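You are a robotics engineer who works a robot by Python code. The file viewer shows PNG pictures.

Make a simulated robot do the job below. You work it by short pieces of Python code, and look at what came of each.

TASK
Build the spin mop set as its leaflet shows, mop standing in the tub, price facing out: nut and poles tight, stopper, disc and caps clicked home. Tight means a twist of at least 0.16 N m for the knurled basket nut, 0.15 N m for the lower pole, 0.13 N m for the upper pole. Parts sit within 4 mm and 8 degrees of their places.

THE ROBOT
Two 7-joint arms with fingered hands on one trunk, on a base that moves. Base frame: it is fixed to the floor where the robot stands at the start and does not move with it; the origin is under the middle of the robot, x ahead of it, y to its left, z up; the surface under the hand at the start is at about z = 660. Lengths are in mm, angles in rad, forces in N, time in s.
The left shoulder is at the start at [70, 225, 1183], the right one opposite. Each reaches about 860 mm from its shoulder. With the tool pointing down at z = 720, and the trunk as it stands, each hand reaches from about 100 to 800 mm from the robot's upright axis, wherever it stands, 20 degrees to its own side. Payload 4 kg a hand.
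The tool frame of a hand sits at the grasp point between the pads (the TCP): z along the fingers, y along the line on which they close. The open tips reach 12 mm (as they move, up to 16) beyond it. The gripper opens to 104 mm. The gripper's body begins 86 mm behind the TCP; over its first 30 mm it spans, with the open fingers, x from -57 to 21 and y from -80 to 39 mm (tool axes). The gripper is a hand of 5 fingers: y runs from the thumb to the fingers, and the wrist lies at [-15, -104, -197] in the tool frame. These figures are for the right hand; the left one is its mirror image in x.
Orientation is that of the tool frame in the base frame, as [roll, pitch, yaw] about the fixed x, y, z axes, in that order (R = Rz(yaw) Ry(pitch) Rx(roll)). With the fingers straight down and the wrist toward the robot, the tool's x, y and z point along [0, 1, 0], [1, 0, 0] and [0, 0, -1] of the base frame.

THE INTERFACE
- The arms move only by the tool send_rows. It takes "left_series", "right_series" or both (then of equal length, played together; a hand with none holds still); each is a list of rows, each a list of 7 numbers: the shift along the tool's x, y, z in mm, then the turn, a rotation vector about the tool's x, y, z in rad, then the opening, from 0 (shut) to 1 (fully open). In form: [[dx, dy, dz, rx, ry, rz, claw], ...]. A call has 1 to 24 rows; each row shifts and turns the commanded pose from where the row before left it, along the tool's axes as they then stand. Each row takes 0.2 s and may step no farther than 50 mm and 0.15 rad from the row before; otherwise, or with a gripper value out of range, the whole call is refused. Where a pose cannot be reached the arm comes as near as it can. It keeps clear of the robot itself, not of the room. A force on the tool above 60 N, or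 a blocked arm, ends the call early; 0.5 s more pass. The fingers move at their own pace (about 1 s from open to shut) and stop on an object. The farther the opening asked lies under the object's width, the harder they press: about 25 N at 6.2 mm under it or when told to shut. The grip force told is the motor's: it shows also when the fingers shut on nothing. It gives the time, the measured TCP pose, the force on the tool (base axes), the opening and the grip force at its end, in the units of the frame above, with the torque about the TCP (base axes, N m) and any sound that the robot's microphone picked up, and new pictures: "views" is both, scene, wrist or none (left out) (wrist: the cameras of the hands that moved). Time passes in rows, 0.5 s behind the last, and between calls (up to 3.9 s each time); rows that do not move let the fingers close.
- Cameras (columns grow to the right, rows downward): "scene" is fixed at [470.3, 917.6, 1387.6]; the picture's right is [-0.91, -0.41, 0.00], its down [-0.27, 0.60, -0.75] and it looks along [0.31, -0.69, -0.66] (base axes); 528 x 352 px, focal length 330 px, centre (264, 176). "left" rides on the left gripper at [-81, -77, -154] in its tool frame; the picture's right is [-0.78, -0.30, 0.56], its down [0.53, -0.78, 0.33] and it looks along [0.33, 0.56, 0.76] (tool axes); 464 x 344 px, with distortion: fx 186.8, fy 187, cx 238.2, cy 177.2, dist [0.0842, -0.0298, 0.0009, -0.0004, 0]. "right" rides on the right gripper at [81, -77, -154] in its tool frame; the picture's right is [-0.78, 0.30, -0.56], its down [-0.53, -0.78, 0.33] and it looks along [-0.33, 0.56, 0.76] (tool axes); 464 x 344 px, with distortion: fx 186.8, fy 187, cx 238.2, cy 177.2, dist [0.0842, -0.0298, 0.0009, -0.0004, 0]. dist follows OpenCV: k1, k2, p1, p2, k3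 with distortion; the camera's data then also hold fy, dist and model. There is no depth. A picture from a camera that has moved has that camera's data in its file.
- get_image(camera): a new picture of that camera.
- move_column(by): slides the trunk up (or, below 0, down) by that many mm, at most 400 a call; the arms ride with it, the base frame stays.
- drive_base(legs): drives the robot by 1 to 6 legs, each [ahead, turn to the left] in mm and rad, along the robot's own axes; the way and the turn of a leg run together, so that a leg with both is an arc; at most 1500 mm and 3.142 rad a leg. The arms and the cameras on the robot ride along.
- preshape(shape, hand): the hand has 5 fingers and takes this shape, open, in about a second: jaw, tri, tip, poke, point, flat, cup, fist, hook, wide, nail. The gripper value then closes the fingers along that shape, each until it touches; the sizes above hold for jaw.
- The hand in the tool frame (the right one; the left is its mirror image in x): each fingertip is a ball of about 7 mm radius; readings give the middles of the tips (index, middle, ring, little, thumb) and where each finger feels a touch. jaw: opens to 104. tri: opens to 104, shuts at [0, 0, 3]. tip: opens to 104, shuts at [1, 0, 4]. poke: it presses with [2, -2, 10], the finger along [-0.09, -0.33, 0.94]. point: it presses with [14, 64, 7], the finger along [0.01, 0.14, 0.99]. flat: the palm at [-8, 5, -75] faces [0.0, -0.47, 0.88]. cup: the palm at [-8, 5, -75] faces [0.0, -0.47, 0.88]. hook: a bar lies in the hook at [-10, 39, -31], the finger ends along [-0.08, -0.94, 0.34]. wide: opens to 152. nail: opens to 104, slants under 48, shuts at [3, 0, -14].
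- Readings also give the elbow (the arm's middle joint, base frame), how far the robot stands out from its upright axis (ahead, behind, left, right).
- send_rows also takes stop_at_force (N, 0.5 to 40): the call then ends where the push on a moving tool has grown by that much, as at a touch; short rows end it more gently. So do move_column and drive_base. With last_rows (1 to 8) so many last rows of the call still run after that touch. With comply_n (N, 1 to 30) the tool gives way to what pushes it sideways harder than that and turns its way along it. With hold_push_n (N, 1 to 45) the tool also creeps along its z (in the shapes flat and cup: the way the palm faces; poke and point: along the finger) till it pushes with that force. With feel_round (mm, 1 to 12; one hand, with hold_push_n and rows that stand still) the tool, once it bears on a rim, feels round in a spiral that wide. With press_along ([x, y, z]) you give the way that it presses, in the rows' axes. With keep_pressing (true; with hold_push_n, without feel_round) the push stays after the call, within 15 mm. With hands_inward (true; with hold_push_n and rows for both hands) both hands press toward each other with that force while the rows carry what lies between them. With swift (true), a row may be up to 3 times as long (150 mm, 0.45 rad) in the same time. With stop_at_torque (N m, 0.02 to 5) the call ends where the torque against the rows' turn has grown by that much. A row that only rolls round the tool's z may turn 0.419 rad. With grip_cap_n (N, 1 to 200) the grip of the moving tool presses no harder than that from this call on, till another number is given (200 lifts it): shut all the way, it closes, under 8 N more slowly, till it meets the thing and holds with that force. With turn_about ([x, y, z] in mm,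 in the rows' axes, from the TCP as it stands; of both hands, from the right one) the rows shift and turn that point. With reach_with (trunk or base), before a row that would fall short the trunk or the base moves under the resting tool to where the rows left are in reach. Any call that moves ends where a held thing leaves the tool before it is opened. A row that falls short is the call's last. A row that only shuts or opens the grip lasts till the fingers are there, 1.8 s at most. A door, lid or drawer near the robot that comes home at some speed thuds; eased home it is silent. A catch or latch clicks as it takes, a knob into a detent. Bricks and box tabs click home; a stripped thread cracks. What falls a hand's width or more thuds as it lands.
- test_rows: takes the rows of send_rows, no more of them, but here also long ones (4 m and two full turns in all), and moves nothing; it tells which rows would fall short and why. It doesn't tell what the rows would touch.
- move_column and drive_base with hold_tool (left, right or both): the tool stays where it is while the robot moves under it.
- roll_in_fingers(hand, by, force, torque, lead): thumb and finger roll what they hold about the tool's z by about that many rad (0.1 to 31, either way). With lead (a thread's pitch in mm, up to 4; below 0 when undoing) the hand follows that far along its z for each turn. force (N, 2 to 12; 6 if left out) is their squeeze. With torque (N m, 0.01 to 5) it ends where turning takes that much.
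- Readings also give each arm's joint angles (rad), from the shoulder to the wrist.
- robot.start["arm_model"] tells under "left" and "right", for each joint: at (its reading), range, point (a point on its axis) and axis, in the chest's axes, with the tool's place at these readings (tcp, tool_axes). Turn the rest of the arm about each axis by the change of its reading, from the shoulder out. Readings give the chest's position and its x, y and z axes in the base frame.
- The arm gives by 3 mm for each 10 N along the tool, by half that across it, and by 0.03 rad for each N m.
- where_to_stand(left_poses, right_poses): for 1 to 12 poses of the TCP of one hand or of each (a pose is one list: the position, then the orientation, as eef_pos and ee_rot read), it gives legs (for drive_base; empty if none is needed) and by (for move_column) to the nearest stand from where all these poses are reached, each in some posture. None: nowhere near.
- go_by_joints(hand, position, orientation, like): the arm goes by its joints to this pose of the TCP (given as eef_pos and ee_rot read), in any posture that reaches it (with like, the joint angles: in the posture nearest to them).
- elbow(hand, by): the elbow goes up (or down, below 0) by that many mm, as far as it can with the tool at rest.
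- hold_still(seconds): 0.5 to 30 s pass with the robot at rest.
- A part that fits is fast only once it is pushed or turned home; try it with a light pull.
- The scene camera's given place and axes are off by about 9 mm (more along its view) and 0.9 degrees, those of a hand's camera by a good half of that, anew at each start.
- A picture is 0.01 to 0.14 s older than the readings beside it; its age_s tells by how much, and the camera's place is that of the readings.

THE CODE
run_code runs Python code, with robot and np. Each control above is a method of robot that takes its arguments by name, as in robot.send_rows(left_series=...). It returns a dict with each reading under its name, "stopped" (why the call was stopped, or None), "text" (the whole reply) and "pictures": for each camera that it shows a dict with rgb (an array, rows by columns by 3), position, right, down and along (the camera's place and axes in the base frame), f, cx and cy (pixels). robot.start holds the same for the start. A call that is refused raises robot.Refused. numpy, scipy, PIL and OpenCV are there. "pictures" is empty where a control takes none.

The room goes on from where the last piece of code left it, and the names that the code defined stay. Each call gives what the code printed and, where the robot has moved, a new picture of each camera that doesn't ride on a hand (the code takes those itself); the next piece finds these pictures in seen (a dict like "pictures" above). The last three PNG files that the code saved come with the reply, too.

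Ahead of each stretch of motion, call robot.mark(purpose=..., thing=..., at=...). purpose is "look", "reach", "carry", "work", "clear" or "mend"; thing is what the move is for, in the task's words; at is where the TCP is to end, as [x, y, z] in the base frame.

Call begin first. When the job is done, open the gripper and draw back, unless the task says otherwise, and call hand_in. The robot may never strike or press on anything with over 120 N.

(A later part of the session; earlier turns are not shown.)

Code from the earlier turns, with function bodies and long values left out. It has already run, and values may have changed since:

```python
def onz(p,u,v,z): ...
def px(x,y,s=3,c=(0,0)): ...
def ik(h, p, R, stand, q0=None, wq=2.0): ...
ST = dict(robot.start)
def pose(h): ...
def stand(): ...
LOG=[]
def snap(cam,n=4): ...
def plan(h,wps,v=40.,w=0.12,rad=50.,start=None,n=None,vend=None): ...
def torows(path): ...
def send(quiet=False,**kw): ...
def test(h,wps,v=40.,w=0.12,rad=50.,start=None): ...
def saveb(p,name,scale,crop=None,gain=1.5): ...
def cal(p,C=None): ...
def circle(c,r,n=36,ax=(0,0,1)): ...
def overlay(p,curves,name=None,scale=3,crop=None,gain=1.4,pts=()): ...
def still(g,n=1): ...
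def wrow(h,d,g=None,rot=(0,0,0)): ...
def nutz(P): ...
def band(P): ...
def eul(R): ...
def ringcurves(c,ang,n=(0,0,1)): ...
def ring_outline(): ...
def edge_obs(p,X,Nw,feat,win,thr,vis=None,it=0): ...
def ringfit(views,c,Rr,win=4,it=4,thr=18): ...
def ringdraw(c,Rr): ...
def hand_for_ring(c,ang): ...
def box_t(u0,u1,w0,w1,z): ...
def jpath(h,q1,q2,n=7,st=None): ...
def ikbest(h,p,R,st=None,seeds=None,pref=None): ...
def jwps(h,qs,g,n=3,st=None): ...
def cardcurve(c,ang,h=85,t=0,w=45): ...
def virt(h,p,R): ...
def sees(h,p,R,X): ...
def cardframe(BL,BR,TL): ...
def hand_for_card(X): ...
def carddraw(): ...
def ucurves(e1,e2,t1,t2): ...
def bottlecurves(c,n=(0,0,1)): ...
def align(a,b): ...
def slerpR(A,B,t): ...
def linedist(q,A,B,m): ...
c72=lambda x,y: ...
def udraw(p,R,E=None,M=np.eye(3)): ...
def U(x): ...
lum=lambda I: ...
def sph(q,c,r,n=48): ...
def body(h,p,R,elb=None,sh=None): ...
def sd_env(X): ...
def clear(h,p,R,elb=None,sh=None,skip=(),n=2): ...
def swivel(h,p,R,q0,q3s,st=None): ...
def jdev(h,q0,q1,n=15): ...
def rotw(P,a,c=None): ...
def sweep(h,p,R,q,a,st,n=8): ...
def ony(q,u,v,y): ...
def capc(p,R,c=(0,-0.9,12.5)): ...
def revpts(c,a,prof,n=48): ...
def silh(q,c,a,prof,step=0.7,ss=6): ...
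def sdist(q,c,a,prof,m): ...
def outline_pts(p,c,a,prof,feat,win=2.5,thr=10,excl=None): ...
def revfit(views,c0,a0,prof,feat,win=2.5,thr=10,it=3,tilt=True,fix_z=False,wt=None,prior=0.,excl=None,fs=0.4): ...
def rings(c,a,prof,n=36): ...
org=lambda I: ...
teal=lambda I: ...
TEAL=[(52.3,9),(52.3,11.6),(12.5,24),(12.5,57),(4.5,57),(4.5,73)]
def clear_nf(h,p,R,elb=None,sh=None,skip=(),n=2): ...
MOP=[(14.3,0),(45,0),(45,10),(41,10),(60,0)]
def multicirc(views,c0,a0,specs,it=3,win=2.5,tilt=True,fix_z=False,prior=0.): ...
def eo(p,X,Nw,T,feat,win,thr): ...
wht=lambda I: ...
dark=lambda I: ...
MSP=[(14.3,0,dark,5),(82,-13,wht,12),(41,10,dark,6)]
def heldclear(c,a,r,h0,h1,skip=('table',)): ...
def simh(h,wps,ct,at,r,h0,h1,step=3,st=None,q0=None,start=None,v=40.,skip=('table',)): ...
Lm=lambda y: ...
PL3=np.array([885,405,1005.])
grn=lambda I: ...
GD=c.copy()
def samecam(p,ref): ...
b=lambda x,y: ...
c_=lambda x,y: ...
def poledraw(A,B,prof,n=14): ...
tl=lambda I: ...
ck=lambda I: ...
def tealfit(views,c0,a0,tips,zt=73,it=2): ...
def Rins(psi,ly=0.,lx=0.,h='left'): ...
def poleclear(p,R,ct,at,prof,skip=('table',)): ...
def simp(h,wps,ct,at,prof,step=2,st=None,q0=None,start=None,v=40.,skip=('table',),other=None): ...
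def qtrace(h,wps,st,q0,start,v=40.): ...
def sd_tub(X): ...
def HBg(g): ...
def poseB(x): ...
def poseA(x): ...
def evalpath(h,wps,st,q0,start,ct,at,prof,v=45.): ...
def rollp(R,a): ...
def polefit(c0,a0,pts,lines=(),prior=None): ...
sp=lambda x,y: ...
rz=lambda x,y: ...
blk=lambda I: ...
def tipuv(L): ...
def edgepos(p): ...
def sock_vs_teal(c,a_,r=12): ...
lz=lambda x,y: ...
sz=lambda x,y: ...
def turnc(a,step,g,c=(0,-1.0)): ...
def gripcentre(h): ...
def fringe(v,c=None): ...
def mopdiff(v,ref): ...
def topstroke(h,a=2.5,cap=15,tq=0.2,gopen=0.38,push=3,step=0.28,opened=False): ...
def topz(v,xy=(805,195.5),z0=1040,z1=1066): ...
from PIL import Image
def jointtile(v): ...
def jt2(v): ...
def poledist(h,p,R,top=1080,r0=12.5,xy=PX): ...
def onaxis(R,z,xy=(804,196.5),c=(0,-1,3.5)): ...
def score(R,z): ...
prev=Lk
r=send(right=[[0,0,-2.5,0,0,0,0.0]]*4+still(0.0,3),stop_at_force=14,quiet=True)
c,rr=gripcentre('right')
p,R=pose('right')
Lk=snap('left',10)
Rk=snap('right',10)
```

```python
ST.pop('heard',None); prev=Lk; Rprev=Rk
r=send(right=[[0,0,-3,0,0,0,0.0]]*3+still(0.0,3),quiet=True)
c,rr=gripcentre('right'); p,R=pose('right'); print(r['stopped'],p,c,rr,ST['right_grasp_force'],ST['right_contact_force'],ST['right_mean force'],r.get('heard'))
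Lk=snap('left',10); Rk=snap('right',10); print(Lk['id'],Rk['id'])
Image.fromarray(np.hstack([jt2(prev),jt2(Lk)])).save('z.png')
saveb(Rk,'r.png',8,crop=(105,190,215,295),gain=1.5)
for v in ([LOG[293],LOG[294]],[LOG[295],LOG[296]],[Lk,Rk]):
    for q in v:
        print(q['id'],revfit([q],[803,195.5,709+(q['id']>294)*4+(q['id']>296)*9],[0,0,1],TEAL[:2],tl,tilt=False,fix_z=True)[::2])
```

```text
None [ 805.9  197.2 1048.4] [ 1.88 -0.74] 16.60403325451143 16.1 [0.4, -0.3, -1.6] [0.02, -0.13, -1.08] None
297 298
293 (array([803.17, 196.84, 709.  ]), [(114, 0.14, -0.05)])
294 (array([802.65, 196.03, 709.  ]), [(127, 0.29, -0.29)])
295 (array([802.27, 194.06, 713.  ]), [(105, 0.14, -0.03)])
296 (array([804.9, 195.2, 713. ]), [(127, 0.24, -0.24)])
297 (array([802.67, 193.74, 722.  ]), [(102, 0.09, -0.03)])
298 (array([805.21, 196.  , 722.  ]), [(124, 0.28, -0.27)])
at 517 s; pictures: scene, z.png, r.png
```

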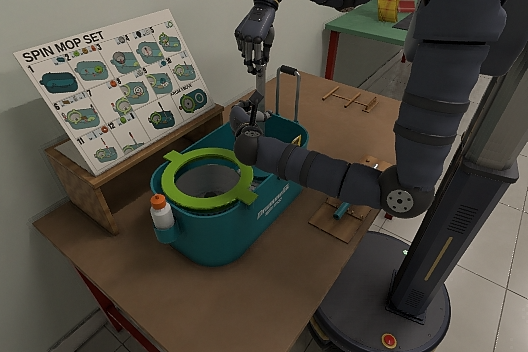

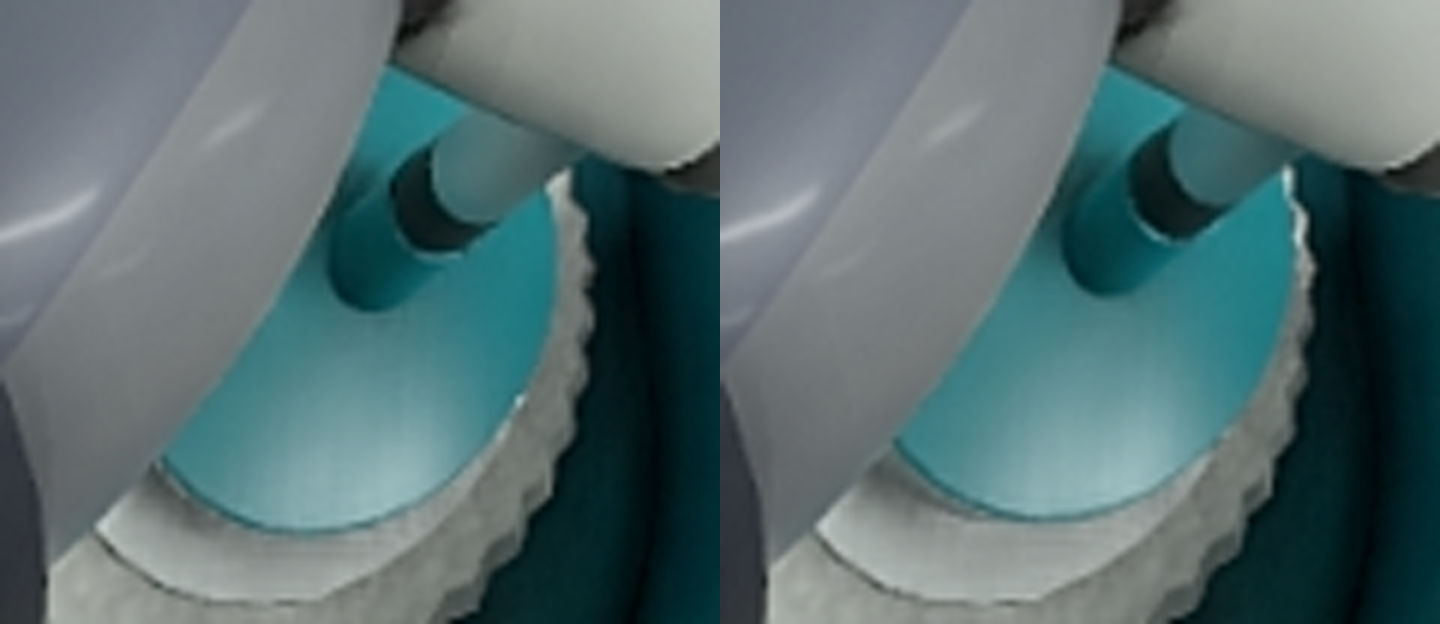

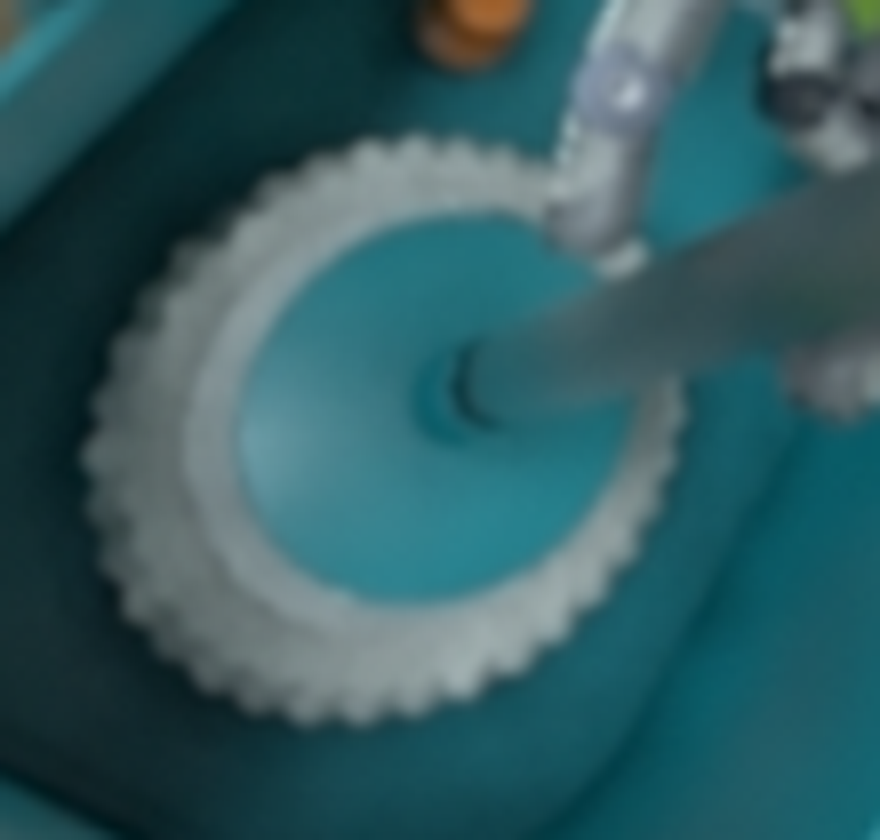

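```python
ST.pop('heard',None); prev=Lk
r=send(right=[[0,0,4,0,0,0,0.0]]*2+[[0,0,2,0,0,0,0.0]]*6,stop_at_force=4.0,quiet=True)
c,rr=gripcentre('right'); p,R=pose('right'); print(r['stopped'],p,c,ST['right_contact_force'],r.get('heard'))
r=send(right=still(0.0,6),hold_push_n=7,quiet=True)
c,rr=gripcentre('right'); p,R=pose('right'); print(r['stopped'],p,c,rr,ST['right_grasp_force'],ST['right_contact_force'],ST['right_mean force'],r.get('heard'))
Lk=snap('left',10); print(Lk['id'])
Image.fromarray(np.hstack([jt2(LOG[293]),jt2(Lk)])).save('z.png')
```

```text
stopped in row 7 (right hand): the force on the tool changed by as much as was asked; the commanded pose now lies on the row's line, as far along as the tool got [ 806.6  197.6 1034.9] [ 1.88 -0.74] [0.2, -0.5, -1.0] None
None [ 806.4  197.5 1032.8] [ 2.82 -1.01] 16.491232103049825 15.7 [1.0, -0.1, 5.3] [0.48, 0.17, 3.61] None
299
at 520 s; pictures: scene, z.png
```

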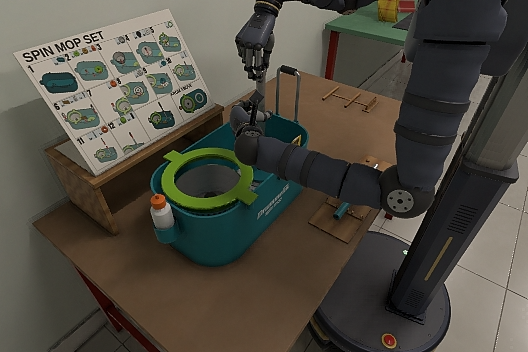

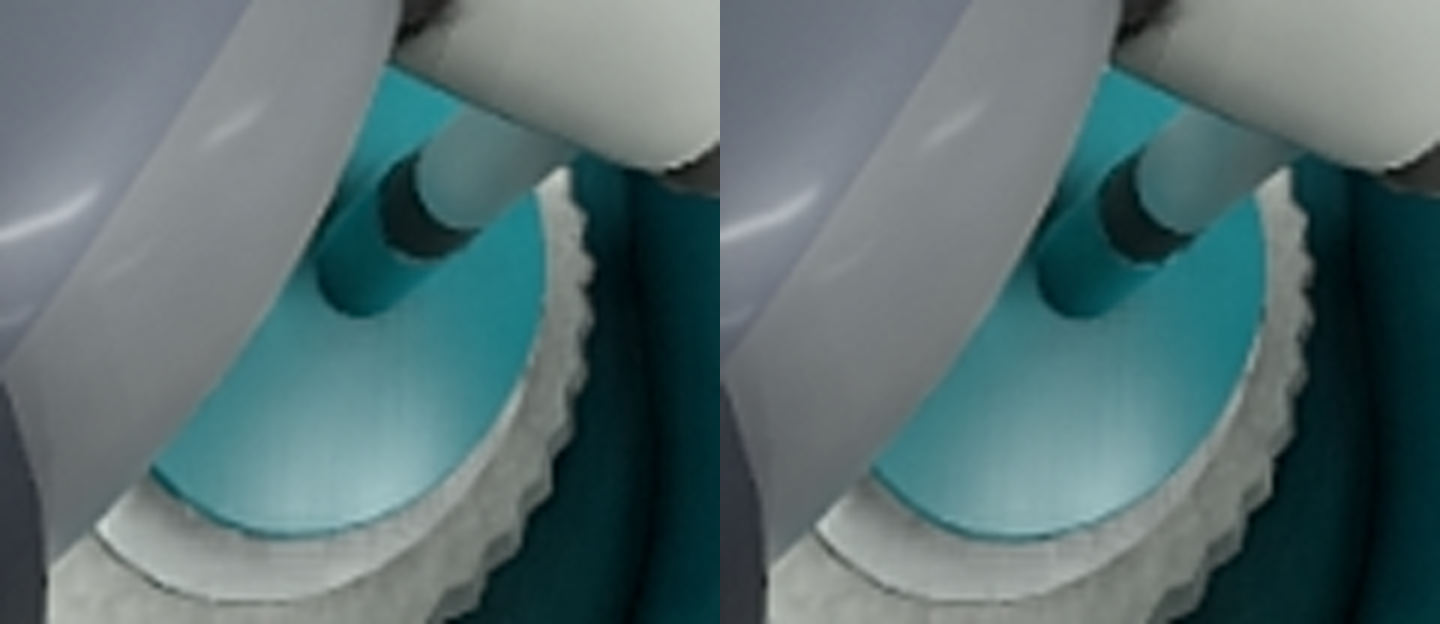

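```python
ST.pop('heard',None); prev=Lk
r=send(right=[[0,0,-2.0,0,0,0,0.0]]*3+still(0.0,3),quiet=True)
c,rr=gripcentre('right'); p,R=pose('right'); print(r['stopped'],p,c,rr,ST['right_grasp_force'],ST['right_contact_force'],ST['right_mean force'],r.get('heard'))
Lk=snap('left',10); Rk=snap('right',10); print(Lk['id'],Rk['id'])
Image.fromarray(np.hstack([jt2(prev),jt2(Lk)])).save('z.png')
```

```text
None [ 807.3  198.6 1036. ] [ 1.53 -0.64] 16.660404693718466 15.8 [-0.6, 0.5, -1.5] [0.39, 0.03, -1.19] None
300 301
at 522 s; pictures: scene, z.png
```

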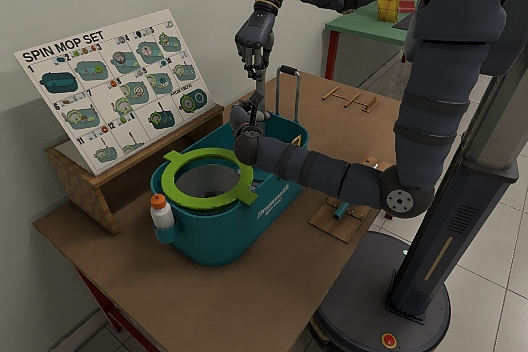

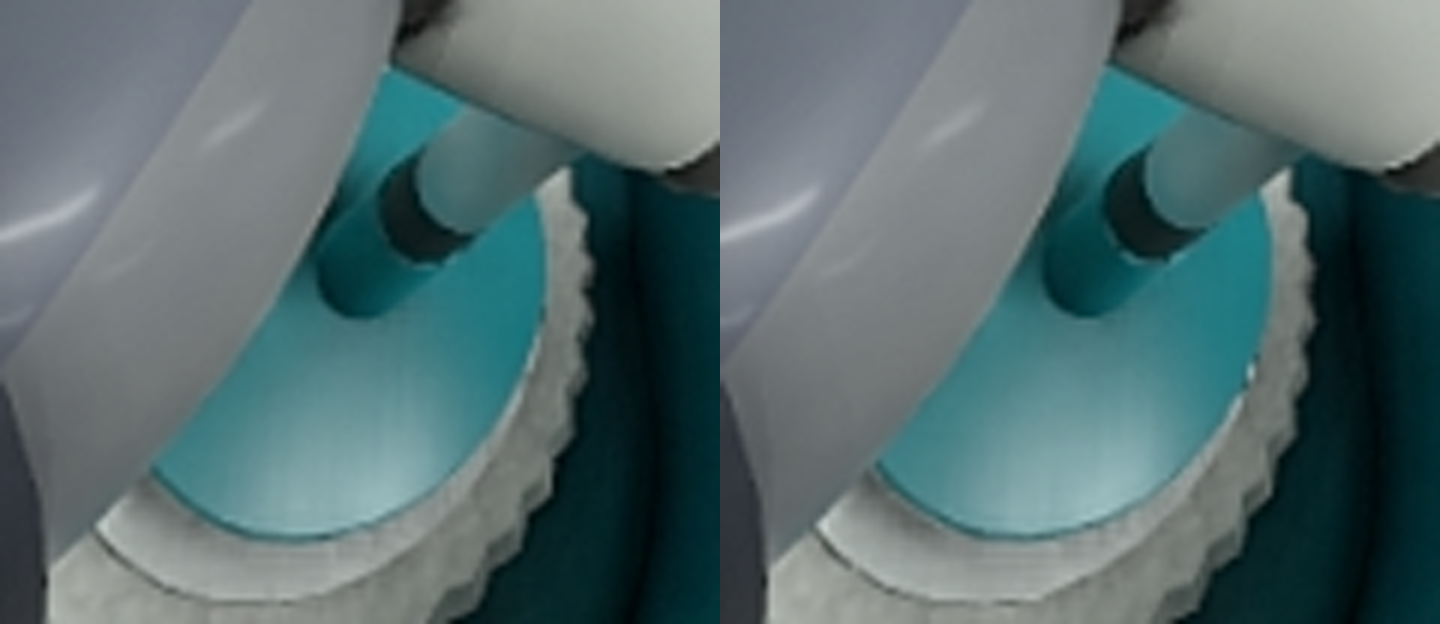

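```python
pr,Rr_=pose('right'); st1=stand()
qr,e,ptsr=ik('right',pr,Rr_,st1,ST['right_joint angles']); oth=body('right',pr,Rr_,ptsr[3],ptsr[1])
RN=Rins(-2.75,0.97,0.24); pN=np.r_[803.0,196.0,755]-RN@[0,-1,3.5]
wl=[(onaxis(Rins(-2.3,0.45,0.03),905),Rins(-2.3,0.45,0.03),0.42),(onaxis(Rins(-2.55,0.65,0.08),855),Rins(-2.55,0.65,0.08),0.42),(onaxis(Rins(-2.65,0.8,0.1),828),Rins(-2.65,0.8,0.1),0.42),(onaxis(Rins(-2.72,0.93,0.2),798),Rins(-2.72,0.93,0.2),0.42),(pN+[0,0,25],RN,0.42)]
q=np.array(ST['left_joint angles'])
for pp,RR,g in plan('left',wl+[(pN,RN)],v=28,rad=25):
    q,e,pts=ik('left',pp,RR,st1,q); N,X,r=body('left',pp,RR,pts[3],pts[1])
    D=np.linalg.norm(X[:,None]-oth[1][None],axis=2)-r[:,None]-oth[2][None]; i,j=np.unravel_index(D.argmin(),D.shape)
    print(pp.round(0),'e=%.1f'%e,q,clear('left',pp,RR,pts[3],pts[1],skip=('table','mop','tealc'),n=1),poledist('left',pp,RR),round(D.min()),N[i],oth[0][j])
test('left',wl+[(pN,RN)],v=28,rad=25)
```

```text
[803. 201. 936.] e=0.0 [-0.11  0.27 -0.05  1.69  1.61 -0.97 -0.03] [(44, 'palm', 'ring')] (27, 'fing') 78 palm fing
[803. 200. 935.] e=0.0 [-0.09  0.29 -0.06  1.67  1.61 -1.   -0.05] [(44, 'palm', 'ring')] (27, 'fing') 79 palm fing
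[804. 200. 929.] e=0.0 [-0.01  0.31 -0.1   1.6   1.63 -1.09 -0.09] [(43, 'palm', 'ring')] (27, 'fing') 75 cam fing
[805. 200. 924.] e=0.0 [ 0.06  0.33 -0.14  1.52  1.64 -1.17 -0.14] [(42, 'palm', 'ring')] (28, 'fing') 68 cam fing
[805. 199. 918.] e=0.0 [ 0.15  0.35 -0.18  1.44  1.64 -1.26 -0.18] [(41, 'palm', 'ring')] (28, 'fing') 62 cam fing
[806. 199. 913.] e=0.0 [ 0.23  0.35 -0.23  1.36  1.64 -1.34 -0.24] [(40, 'palm', 'ring')] (29, 'fing') 56 cam fing
[807. 198. 906.] e=0.0 [ 0.31  0.34 -0.29  1.27  1.62 -1.42 -0.3 ] [(39, 'palm', 'ring')] (29, 'fing') 50 cam fing
[807. 198. 893.] e=0.0 [ 0.38  0.33 -0.34  1.19  1.59 -1.47 -0.38] [(36, 'palm', 'ring')] (30, 'fing') 44 cam fing
[807. 197. 877.] e=0.0 [ 0.43  0.32 -0.39  1.11  1.55 -1.51 -0.46] [(33, 'palm', 'ring')] (30, 'fing') 39 cam fing
[807. 197. 861.] e=0.0 [ 0.49  0.3  -0.45  1.04  1.5  -1.53 -0.55] [(33, 'palm', 'ring')] (27, 'palm') 35 cam fing
[807. 197. 844.] e=0.0 [ 0.52  0.28 -0.5   1.    1.45 -1.53 -0.63] [(27, 'palm', 'tub')] (24, 'palm') 32 cam fing
[807. 196. 827.] e=0.0 [ 0.54  0.27 -0.55  0.98  1.39 -1.51 -0.69] [(24, 'palm', 'tub')] (20, 'palm') 32 cam fing
[806. 196. 810.] e=0.0 [ 0.57  0.25 -0.61  0.95  1.32 -1.49 -0.74] [(22, 'palm', 'tub')] (17, 'palm') 37 cam fing
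[806. 195. 788.] e=0.0 [ 0.6   0.21 -0.67  0.88  1.25 -1.47 -0.8 ] [(19, 'palm', 'tub')] (15, 'palm') 53 cam fing
[805. 195. 765.] e=0.0 [ 0.62  0.17 -0.69  0.77  1.24 -1.43 -0.87] [(17, 'palm', 'tub')] (14, 'palm') 64 fore fing
[805. 195. 758.] e=0.0 [ 0.62  0.16 -0.69  0.72  1.24 -1.41 -0.9 ] [(14, 'flange', 'ring')] (14, 'palm') 65 fore fing
every row is in reach
left fingertips at the last pose, as now bent (base frame): [[804.0, 166.0, 754.0], [817.0, 171.0, 745.0], [857.0, 208.0, 789.0], [869.0, 213.0, 789.0], [798.0, 219.0, 760.0]]
at 522 s; pictures: scene
```

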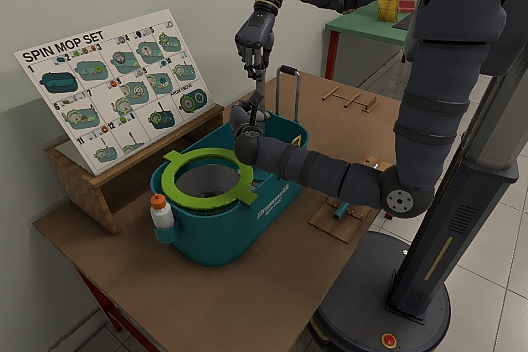

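```python
robot.mark(purpose='reach',thing='teal disc',at=[float(v) for v in pN])
rl=torows(plan('left',wl,v=28,rad=25)); n=len(rl)
rr_=[[0,0,1.4,0,0,0,0.0]]*2+still(0.0,n-2)
k=10
r=send(left=rl[:k],right=rr_[:k],quiet=True); print(r['stopped'],pose('left')[0],ST['left_contact_force'],ST['right_contact_force'])
if not r['stopped']:
    r=send(left=rl[k:],stop_at_force=3,quiet=True); print(r['stopped'],pose('left')[0],ST['left_contact_force'],ST['right_contact_force'],ST['left_joint angles'])
Lk=snap('left',8); Rk=snap('right',8); print(Lk['id'],Rk['id'])
cs=rings([803,196,709],[0,0,1.],TEAL[1:4],30)
overlay(Lk,cs,'l.png',2); overlay(Rk,cs,'r.png',4,crop=(60,100,290,330))
```

```text
None [809.  194.5 842.7] [0.1, 0.2, 0.3] [0.3, 0.0, 2.9]
None [805.3 194.8 782.3] [0.0, 0.4, -0.4] [0.4, 0.4, 2.1] [0.607, 0.199, -0.686, 0.855, 1.237, -1.459, -0.812]
302 303
at 528 s; pictures: scene, l.png, r.png
```

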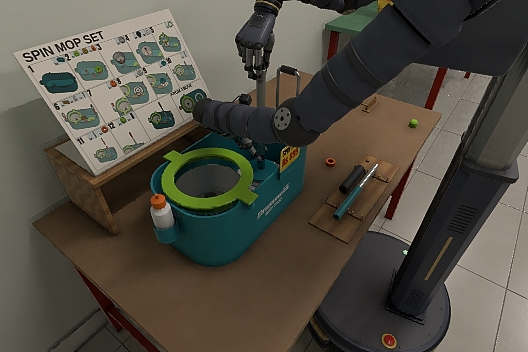

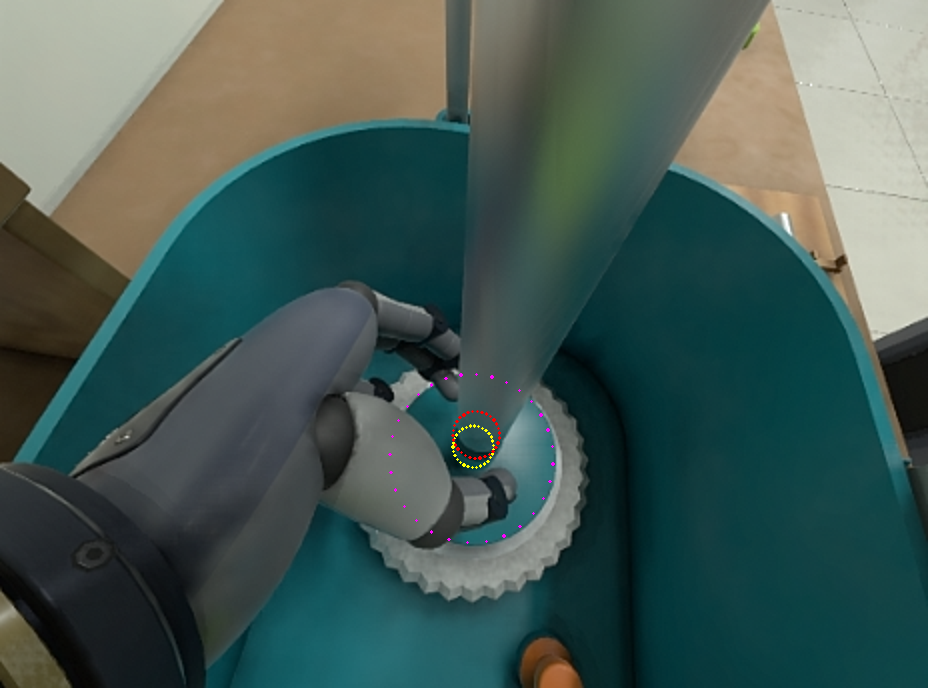

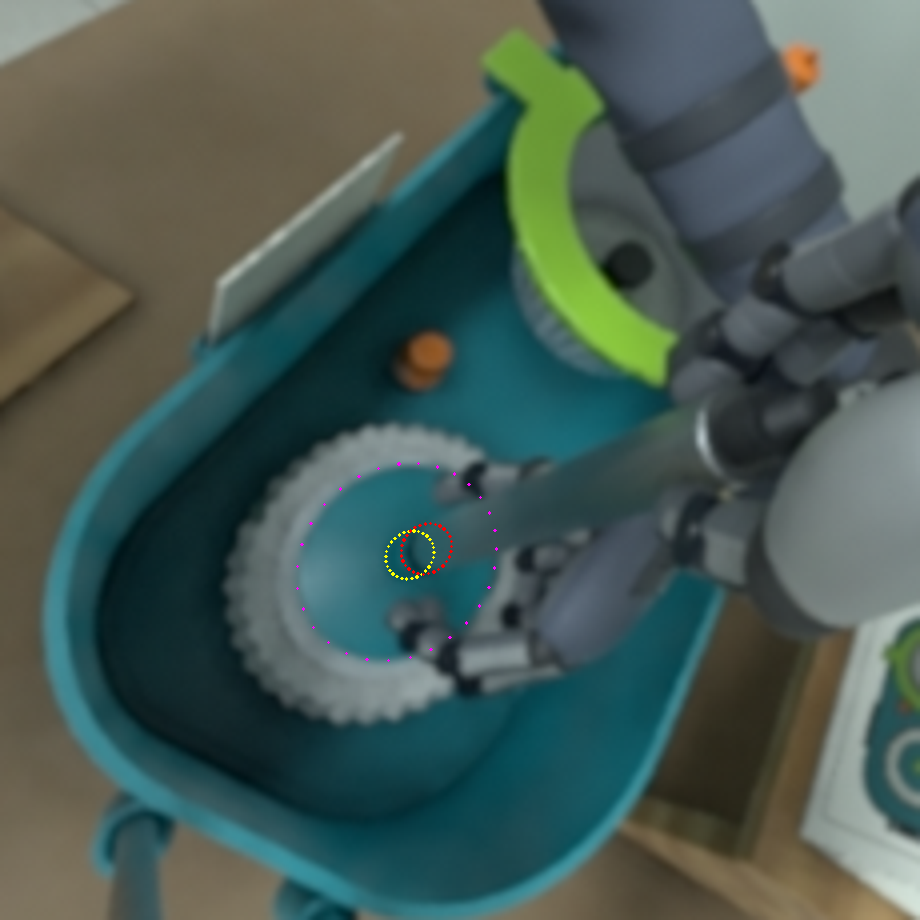

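```python
t=revfit([Lk],[803,196,709],[0,0,1],TEAL[:2],tl,tilt=False,fix_z=True); print(t)
t2=revfit([Rk],[803,196,709],[0,0,1],TEAL[:2],tl,tilt=False,fix_z=True); print(t2)
p,R=pose('left'); tgt=np.r_[t[0][:2]+[0.3,0],753.5]-R@[0,-1,3.5]; print(tgt-p)
d=tgt-p
rows=[wrow('left',np.r_[d[:2]/2,d[2]/6],0.40)]*2+[wrow('left',[0,0,d[2]/6],0.36)]*4
r=send(left=rows,stop_at_force=3,quiet=True); print(r['stopped'],pose('left')[0],ST['left_contact_force'],ST['right_contact_force'])
if not r['stopped']:
    r=send(left=still(0.0,3),grip_cap_n=25,quiet=True)
    p,R=pose('left'); print(r['stopped'],p,ST['left_contact_force'],ST['left_wrist_torque'],ST['right_contact_force'],ST['left_grasp_force'],ST['left_fingertips'],ST['left_touch'])
    print([ (p+R@np.array(x)).round(1) for x in ST['left_touch'] if x is not None])
Lk=snap('left',8); print(Lk['id']); overlay(Lk,[],'l.png',4,crop=(130,110,350,320))
```

```text
(array([800.97, 197.17, 709.  ]), array([0., 0., 1.]), [(118, 0.18, 0.11)])
(array([804.11, 195.95, 709.  ]), array([0., 0., 1.]), [(103, 0.24, -0.23)])
[ -1.68   1.4  -26.2 ]
None [804.8 194.5 756.1] [0.4, 0.2, -0.3] [0.3, -1.2, 2.2]
None [805.5 193.5 757.5] [-2.1, -0.6, 0.4] [-0.15, -0.03, 0.02] [0.5, 0.0, 2.7] 25.0 [[-9.3, 9.1, 3.6], [9.7, 15.3, 3.9], [24.9, -6.3, -64.2], [37.0, -6.3, -69.8], [0.9, -20.2, 3.0]] [[-6.5, 6.7, 1.8], [10.3, 12.2, 6.9], None, None, [0.7, -16.5, 1.0]]
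[array([801.2, 185.1, 758.5]), array([812.3, 185.2, 743.8]), array([801.3, 209.4, 759.4])]
304
at 532 s; pictures: scene, l.png
```

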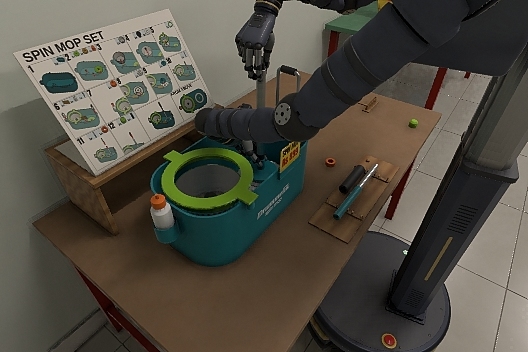

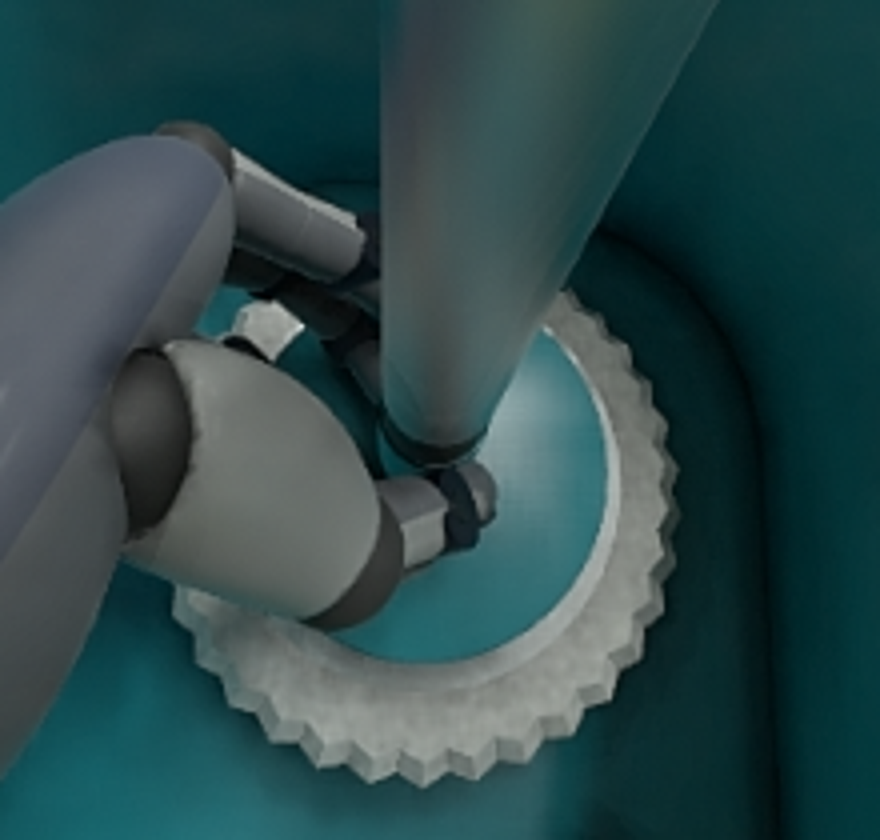

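```python
robot.mark(purpose='mend',thing='teal disc',at=[804.,194.,753.])
ST.pop('heard',None); prev=Lk
r=send(left=[wrow('left',[-1.0,0,-1.0],0)]+[wrow('left',[0,0,-1.2],0)]*6,stop_at_force=11,quiet=True)
p,R=pose('left'); print(r['stopped'],r.get('heard'),p,ST['left_contact_force'],ST['left_wrist_torque'],ST['right_contact_force'],ST['left_grasp_force'],ST['left_fingertips'])
print([ (p+R@np.array(x)).round(1) for x in ST['left_touch'] if x is not None])
Lk=snap('left',8); print(Lk['id']); overlay(Lk,[],'l.png',4,crop=(130,110,350,320))
```

```text
stopped in row 7 (left hand): the force on the tool changed by as much as was asked; the commanded pose now lies on the row's line, as far along as the tool got snap [804.2 195.2 753.5] [-2.7, 0.0, 4.3] [-0.11, -0.05, -0.1] [1.1, 0.2, -0.6] 25.1 [[-11.9, 8.3, 2.7], [9.7, 15.1, 3.8], [26.1, -3.6, -65.9], [36.8, -5.2, -70.4], [-1.1, -20.6, 3.3]]
[array([798.4, 187. , 755.6]), array([810.7, 187.2, 741.9]), array([797.9, 209.9, 755.4])]
305
at 534 s; pictures: scene, l.png
```

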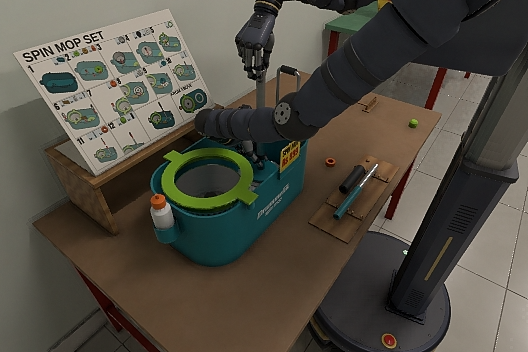

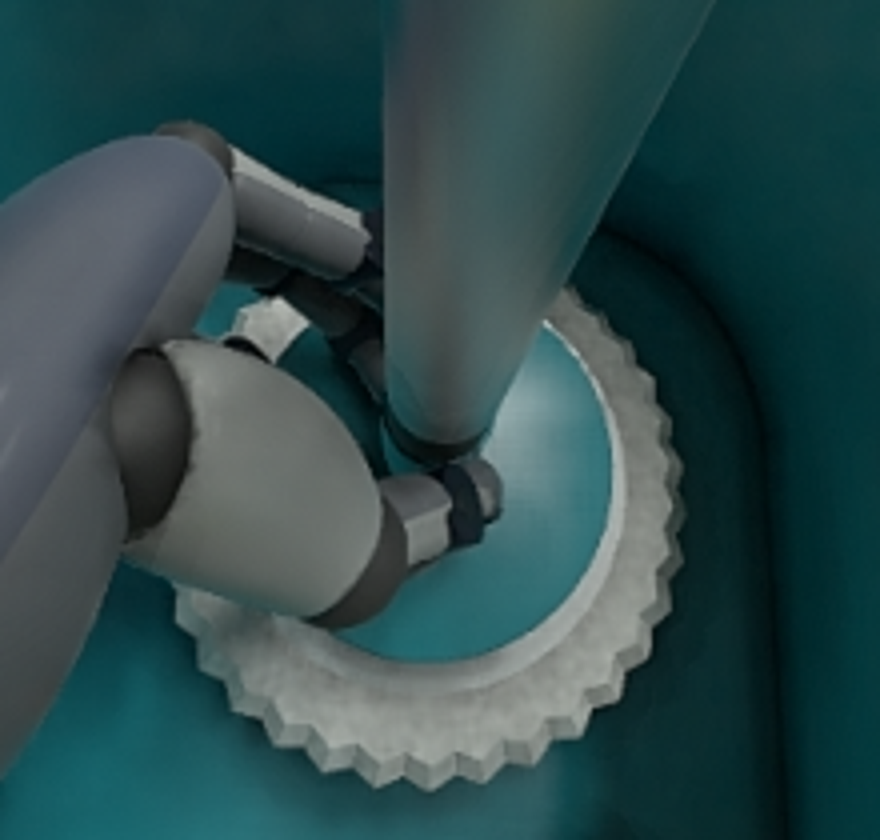

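```python
def gripxy(h):
    p,R=pose(h); W=p+np.array(ST[h+'_fingertips'])[[0,1,4]]@R.T; T=W[:,:2]; A=2*(T[1:]-T[0]); b=(T[1:]**2).sum(1)-(T[0]**2).sum(); c=np.linalg.solve(A,b)
    return c,np.linalg.norm(T[0]-c),np.degrees(np.arctan2(*(T-c).T[::-1])).round(0),W[:,2].round(1)
print(gripxy('left'),gripxy('right'),gripcentre('right'))
t=revfit([Lk],[803,196,709],[0,0,1],TEAL[:2],tl,tilt=False,fix_z=True); print(t)
p,R=pose('left'); print(p+R@[0,-1,3.5],R)
```

```text
(array([804.07, 198.84]), np.float64(17.438714198430425), array([-119.,  -59.,  116.]), array([756.5, 742.1, 755.4])) (array([802.76, 196.52]), np.float64(16.60875696031779), array([110.,  42., -93.]), array([1030.2, 1031.3, 1030.9])) (array([ 1.59, -0.89]), np.float64(16.60912565364931))
(array([803.06, 197.06, 709.  ]), array([0., 0., 1.]), [(134, 0.12, 0.06)])
[801.86 196.17 750.88] [[ 0.76  0.25 -0.6 ]
 [ 0.31 -0.95  0.  ]
 [-0.57 -0.19 -0.8 ]]
at 534 s; pictures: none, as the robot has not moved
```

```python
robot.mark(purpose='work',thing='lower pole',at=[807.,197.,754.])
ST.pop('heard',None)
r=send(left=[wrow('left',[0,0,1.5],0.30),wrow('left',[2.6,1.6,0],0.30),wrow('left',[0,0,0],0.0)]+still(0.0,3),quiet=True)
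p,R=pose('left'); print(r['stopped'],r.get('heard'),p,ST['left_mean force'],ST['left_wrist_torque'],ST['right_mean force'],ST['right_wrist_torque'],ST['left_grasp_force'])
print(gripxy('left'),gripxy('right')); print([ (p+R@np.array(x)).round(1) for x in ST['left_touch'] if x is not None])
```

```text
None None [805.7 196.7 754.4] [-3.27, -1.61, 1.53] [-0.08, -0.04, 0.08] [0.84, 0.49, -0.3] [0.03, 0.01, -0.06] 25.3
(array([803.65, 198.2 ]), np.float64(17.356987510021842), array([-112.,  -55.,  105.]), array([754.8, 743.6, 756.2])) (array([803.05, 196.23]), np.float64(16.60891469657711), array([110.,  42., -93.]), array([1030.2, 1031.3, 1030.9]))
[array([799.2, 186.2, 754.5]), array([811.6, 185.9, 742.5]), array([801.5, 209.7, 755.7])]
at 535 s; pictures: scene
```

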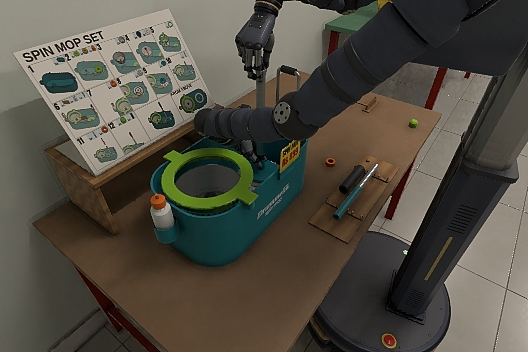

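```python
ST.pop('heard',None)
r=send(left=[wrow('left',[-1.2,-0.6,0.2],0.0)]+still(0.0,2),quiet=True)
print(r['stopped'],r.get('heard'),pose('left')[0],ST['left_mean force'],ST['left_wrist_torque'],ST['right_mean force'],ST['right_wrist_torque'])
r=send(right=still(0.0,3),grip_cap_n=22,quiet=True)
print(r['stopped'],r.get('heard'),ST['left_mean force'],ST['left_wrist_torque'],ST['right_mean force'],ST['right_wrist_torque'],ST['right_grasp_force'])
print(gripxy('left'),gripxy('right'),gripcentre('right'))
```

```text
None None [805.6 196.7 754.4] [-2.05, -0.63, 1.48] [-0.08, -0.05, 0.04] [0.81, 0.37, 0.15] [0.02, 0.01, -0.06]
None None [-1.17, -0.39, 0.69] [-0.08, -0.05, 0.07] [0.92, 0.31, -0.29] [0.03, -0.04, -0.11] 21.9
(array([803.15, 197.75]), np.float64(17.692096545766834), array([-114.,  -55.,  104.]), array([755.5, 742.8, 756.1])) (array([802.54, 196.44]), np.float64(16.296702120603303), array([105.,  40., -83.]), array([1029.3, 1029. , 1030.5])) (array([ 3.7 , -1.04]), np.float64(16.296562509903826))
at 537 s; pictures: scene
```

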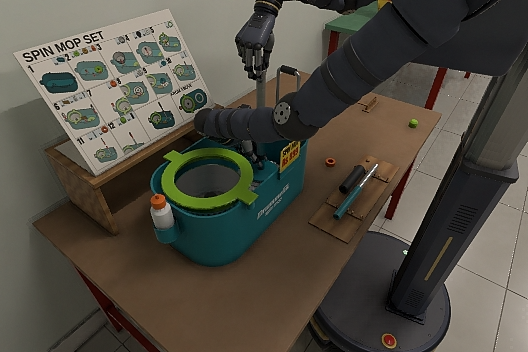

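```python
ST.pop('heard',None)
rows=[[0,0,-1.0,0,0,0,0.26],[2.6,0,-1.0,0,0,0,0.38]]+turnc(-0.5,0.25,0.38,(-1,-1))
r=send(right=rows,quiet=True)
Rk=snap('right',8); p,R=pose('right'); print(r['stopped'],r.get('heard'),p,ST['left_contact_force'],ST['left_wrist_torque'])
saveb(Rk,'r.png',10,crop=(195,165,275,245))
S=snap('scene',8); saveb(S,'s.png',14,crop=(240,50,280,100),gain=1.4)
```

```text
None None [ 801.7  195.8 1036.2] [0.0, -0.1, -0.4] [-0.03, -0.05, -0.01]
at 538 s; pictures: scene, r.png, s.png
```

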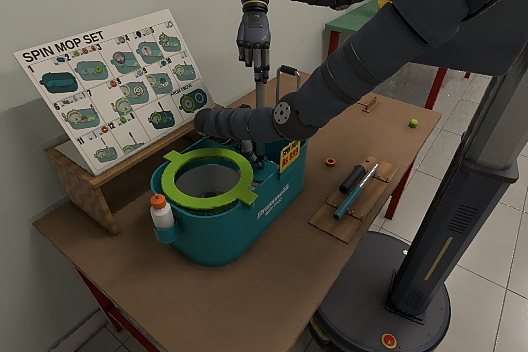

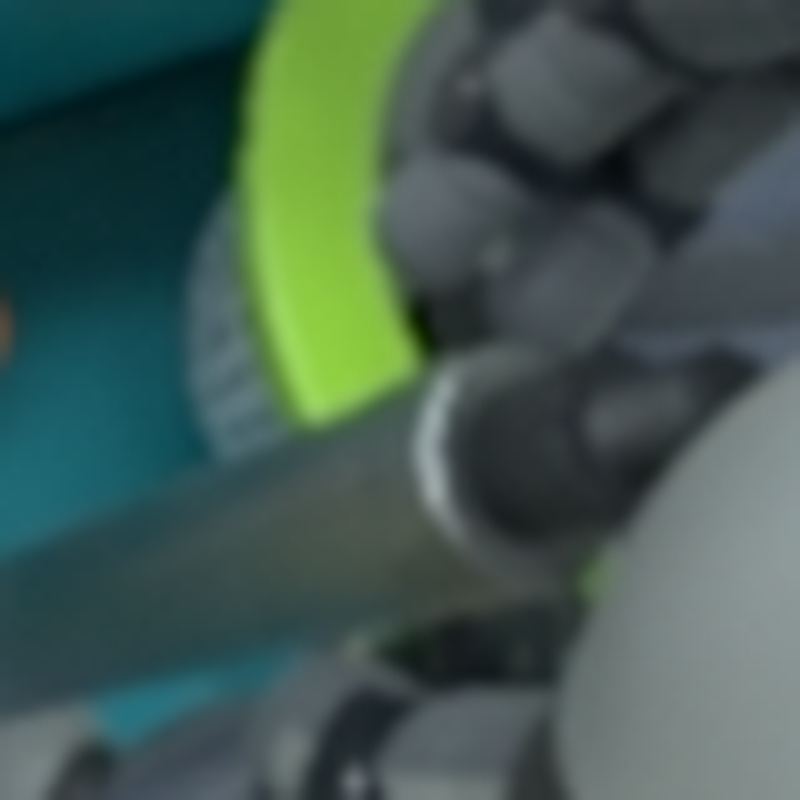

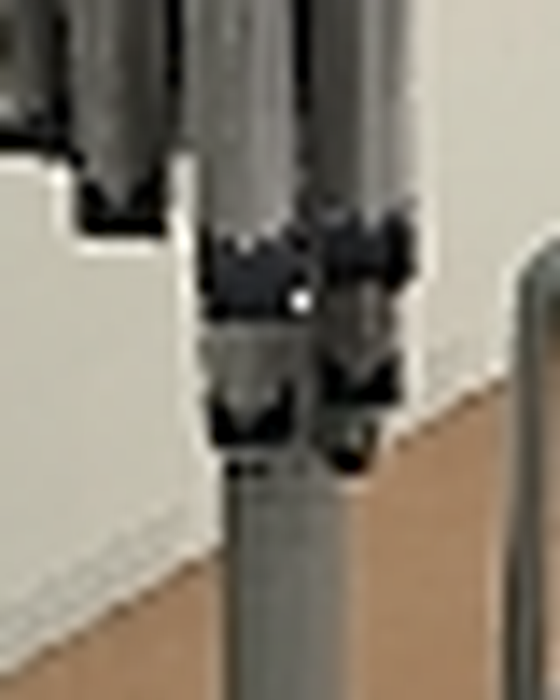

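```python
X=onz(cal(Rk),*px(532,472,10,(195,165)),1046.5); pk,Rk_=Rk['tcp'],Rk['Rt']; print(X,Rk_.T@(X-pk))
# same reading for earlier gripped pictures, for bias
for i,cc in ((275,None),(280,None),(294,(1.97,-0.77)),(303,(1.6,-0.9))):
    v=LOG[i]; print(i,v['cam'],v['tcp'])
def topring(v,z,xy0,r=12.5):
    return overlay(v,[circle(np.r_[xy0,z],r),circle(np.r_[xy0,z+14],8),circle(np.r_[xy0,z-40],r)],None,10,crop=(195,165,275,245))
v=LOG[303]; ax=v['tcp']+v['Rt']@[1.6,-0.9,0]
A=topring(Rk,1046.5,X[:2]); B=topring(v,1047.5,ax[:2]); im=Image.new('RGB',(1600,800)); im.paste(A,(0,0)); im.paste(B,(800,0)); im.save('r.png')
```

```text
[ 805.52  195.53 1046.5 ] [ -3.42  -1.82 -10.28]
275 right [ 808.8  197.1 1040.7]
280 right [ 806.4  199.  1035.3]
294 right [ 805.7  198.  1032.2]
303 right [ 805.3  197.2 1034.7]
at 538 s; pictures: r.png
```

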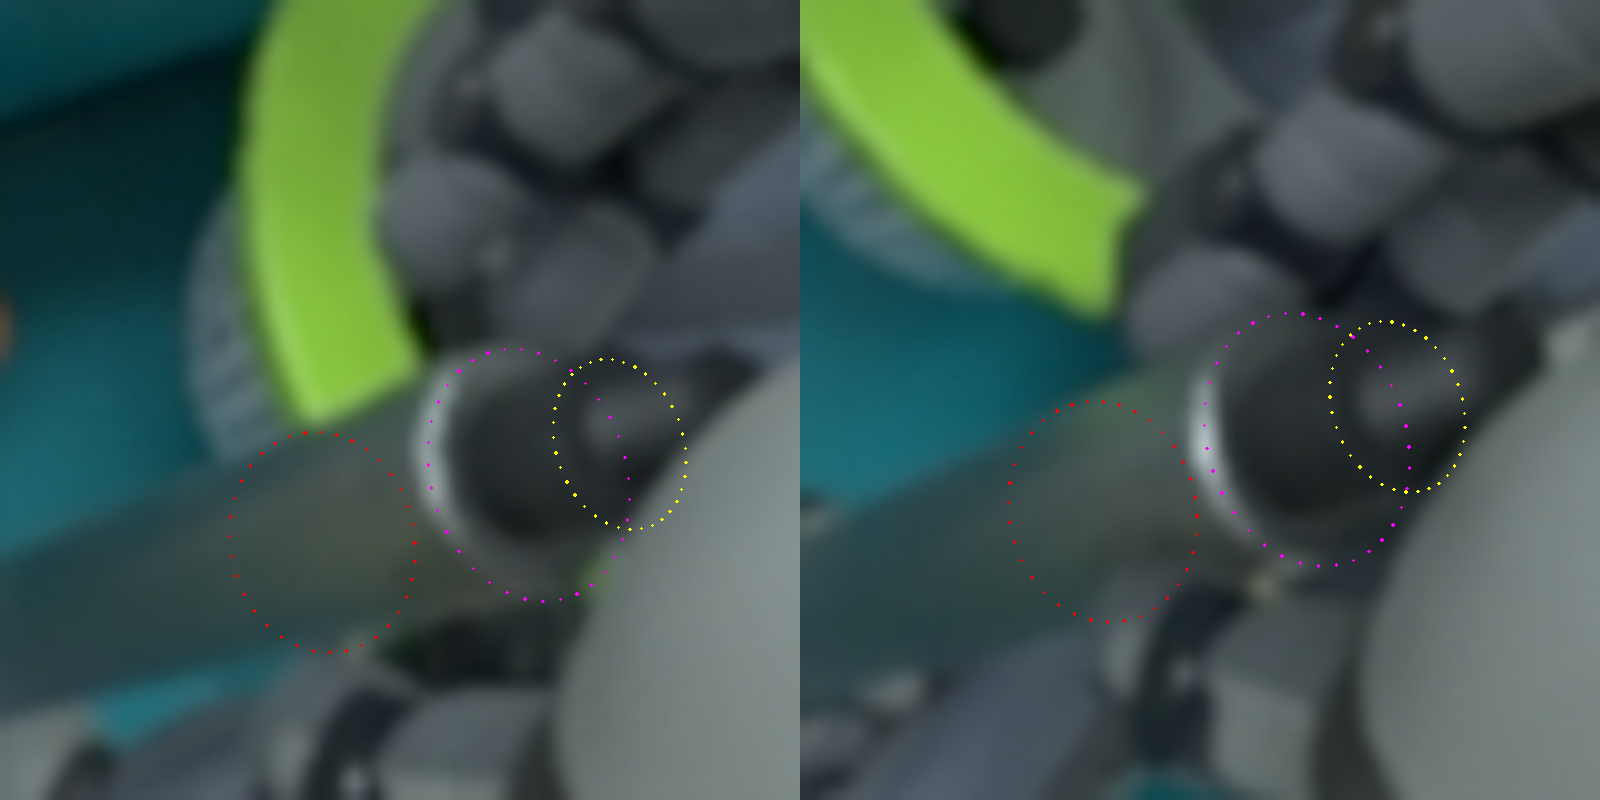

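```python
ST.pop('heard',None)
r=send(right=[[-2.0,-0.5,0,0,0,0,0.3],[0,0,0,0,0,0,0.0]]+still(0.0,5),grip_cap_n=22,quiet=True)
print(r['stopped'],r.get('heard'),ST['left_mean force'],ST['left_wrist_torque'],ST['right_mean force'],ST['right_wrist_torque'],ST['right_grasp_force'])
print(gripxy('left'),gripxy('right'),gripcentre('right'))
```

```text
None None [0.02, 0.0, -0.17] [-0.1, -0.04, 0.05] [0.02, -0.03, 0.29] [0.0, 0.0, 0.01] 18.5
(array([803.45, 197.85]), np.float64(17.68943465758443), array([-114.,  -55.,  104.]), array([755.4, 742.6, 756. ])) (array([804.06, 196.88]), np.float64(16.658602777887204), array([143.,  83., -60.]), array([1031.1, 1030.8, 1032.3])) (array([ 0.9 , -0.61]), np.float64(16.65829921466964))
at 541 s; pictures: scene
```

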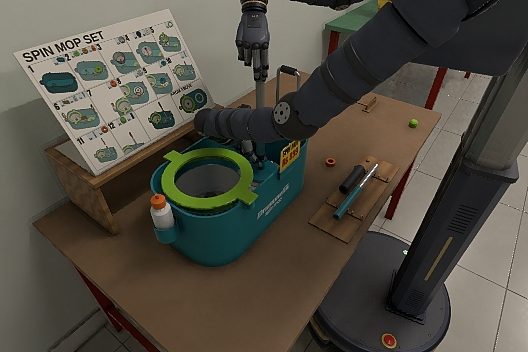

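```python
def rep():
    p,R=pose('right'); print(r['stopped'],r.get('heard'),'yaw %.2f'%np.arctan2(R[1,1],R[0,1]),'z %.1f'%p[2])
    print(' L',ST['left_contact_force'],ST['left_wrist_torque'],ST['left_grasp_force'],' R',ST['right_contact_force'],ST['right_wrist_torque'],ST['right_grasp_force'])
    print(' ',gripxy('left')[2],gripxy('right')[2],gripcentre('right')[0])
ST.pop('heard',None); prev=snap('left',4)
c,_=gripcentre('right')
r=send(right=turnc(0.9,0.06,0.0,c)+still(0.0,1),stop_at_torque=0.16,quiet=True); rep()
Lk=snap('left',4)
A=overlay(prev,[],None,3,crop=(130,110,350,320)); B=overlay(Lk,[],None,3,crop=(130,110,350,320)); im=Image.new('RGB',(A.width*2,A.height)); im.paste(A,(0,0)); im.paste(B,(A.width,0)); im.save('l.png')
```

```text
stopped in row 6 (right hand): the torque grew by the amount asked; the commanded pose is now the measured one None yaw 1.71 z 1034.5
 L [-1.1, 0.0, 1.7] [-0.14, -0.02, -0.09] 25.3  R [0.1, -0.2, -0.9] [-0.02, 0.01, 0.19] 21.8
  [-120.  -59.  109.] [140.  75. -77.] [-2.42 -0.22]
at 543 s; pictures: scene, l.png
```

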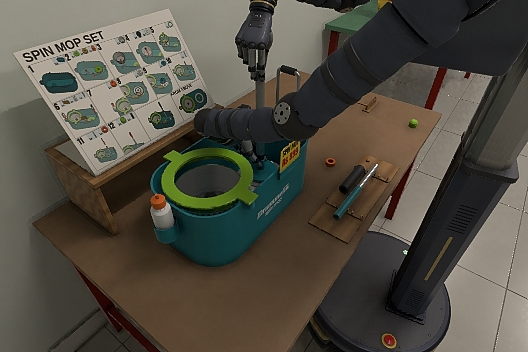

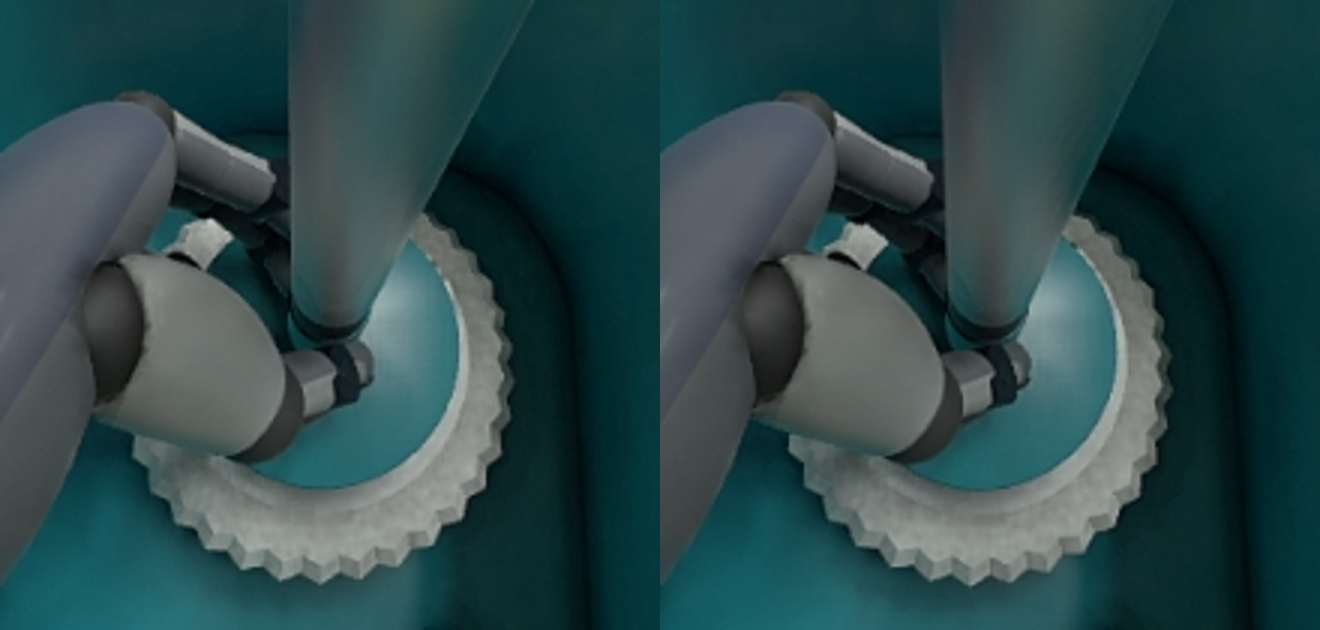

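```python
ST.pop('heard',None)
c,_=gripcentre('right')
r=send(right=turnc(0.07,0.024,0.0,c)+still(0.0,1),quiet=True); rep()
```

```text
None None yaw 1.64 z 1034.3
 L [-2.1, 0.7, 1.4] [-0.16, -0.01, -0.15] 24.8  R [0.5, -1.3, -0.1] [0.02, 0.03, 0.23] 22.5
  [-121.  -58.  104.] [130.  64. -86.] [-0.84 -0.05]
at 544 s; pictures: scene
```

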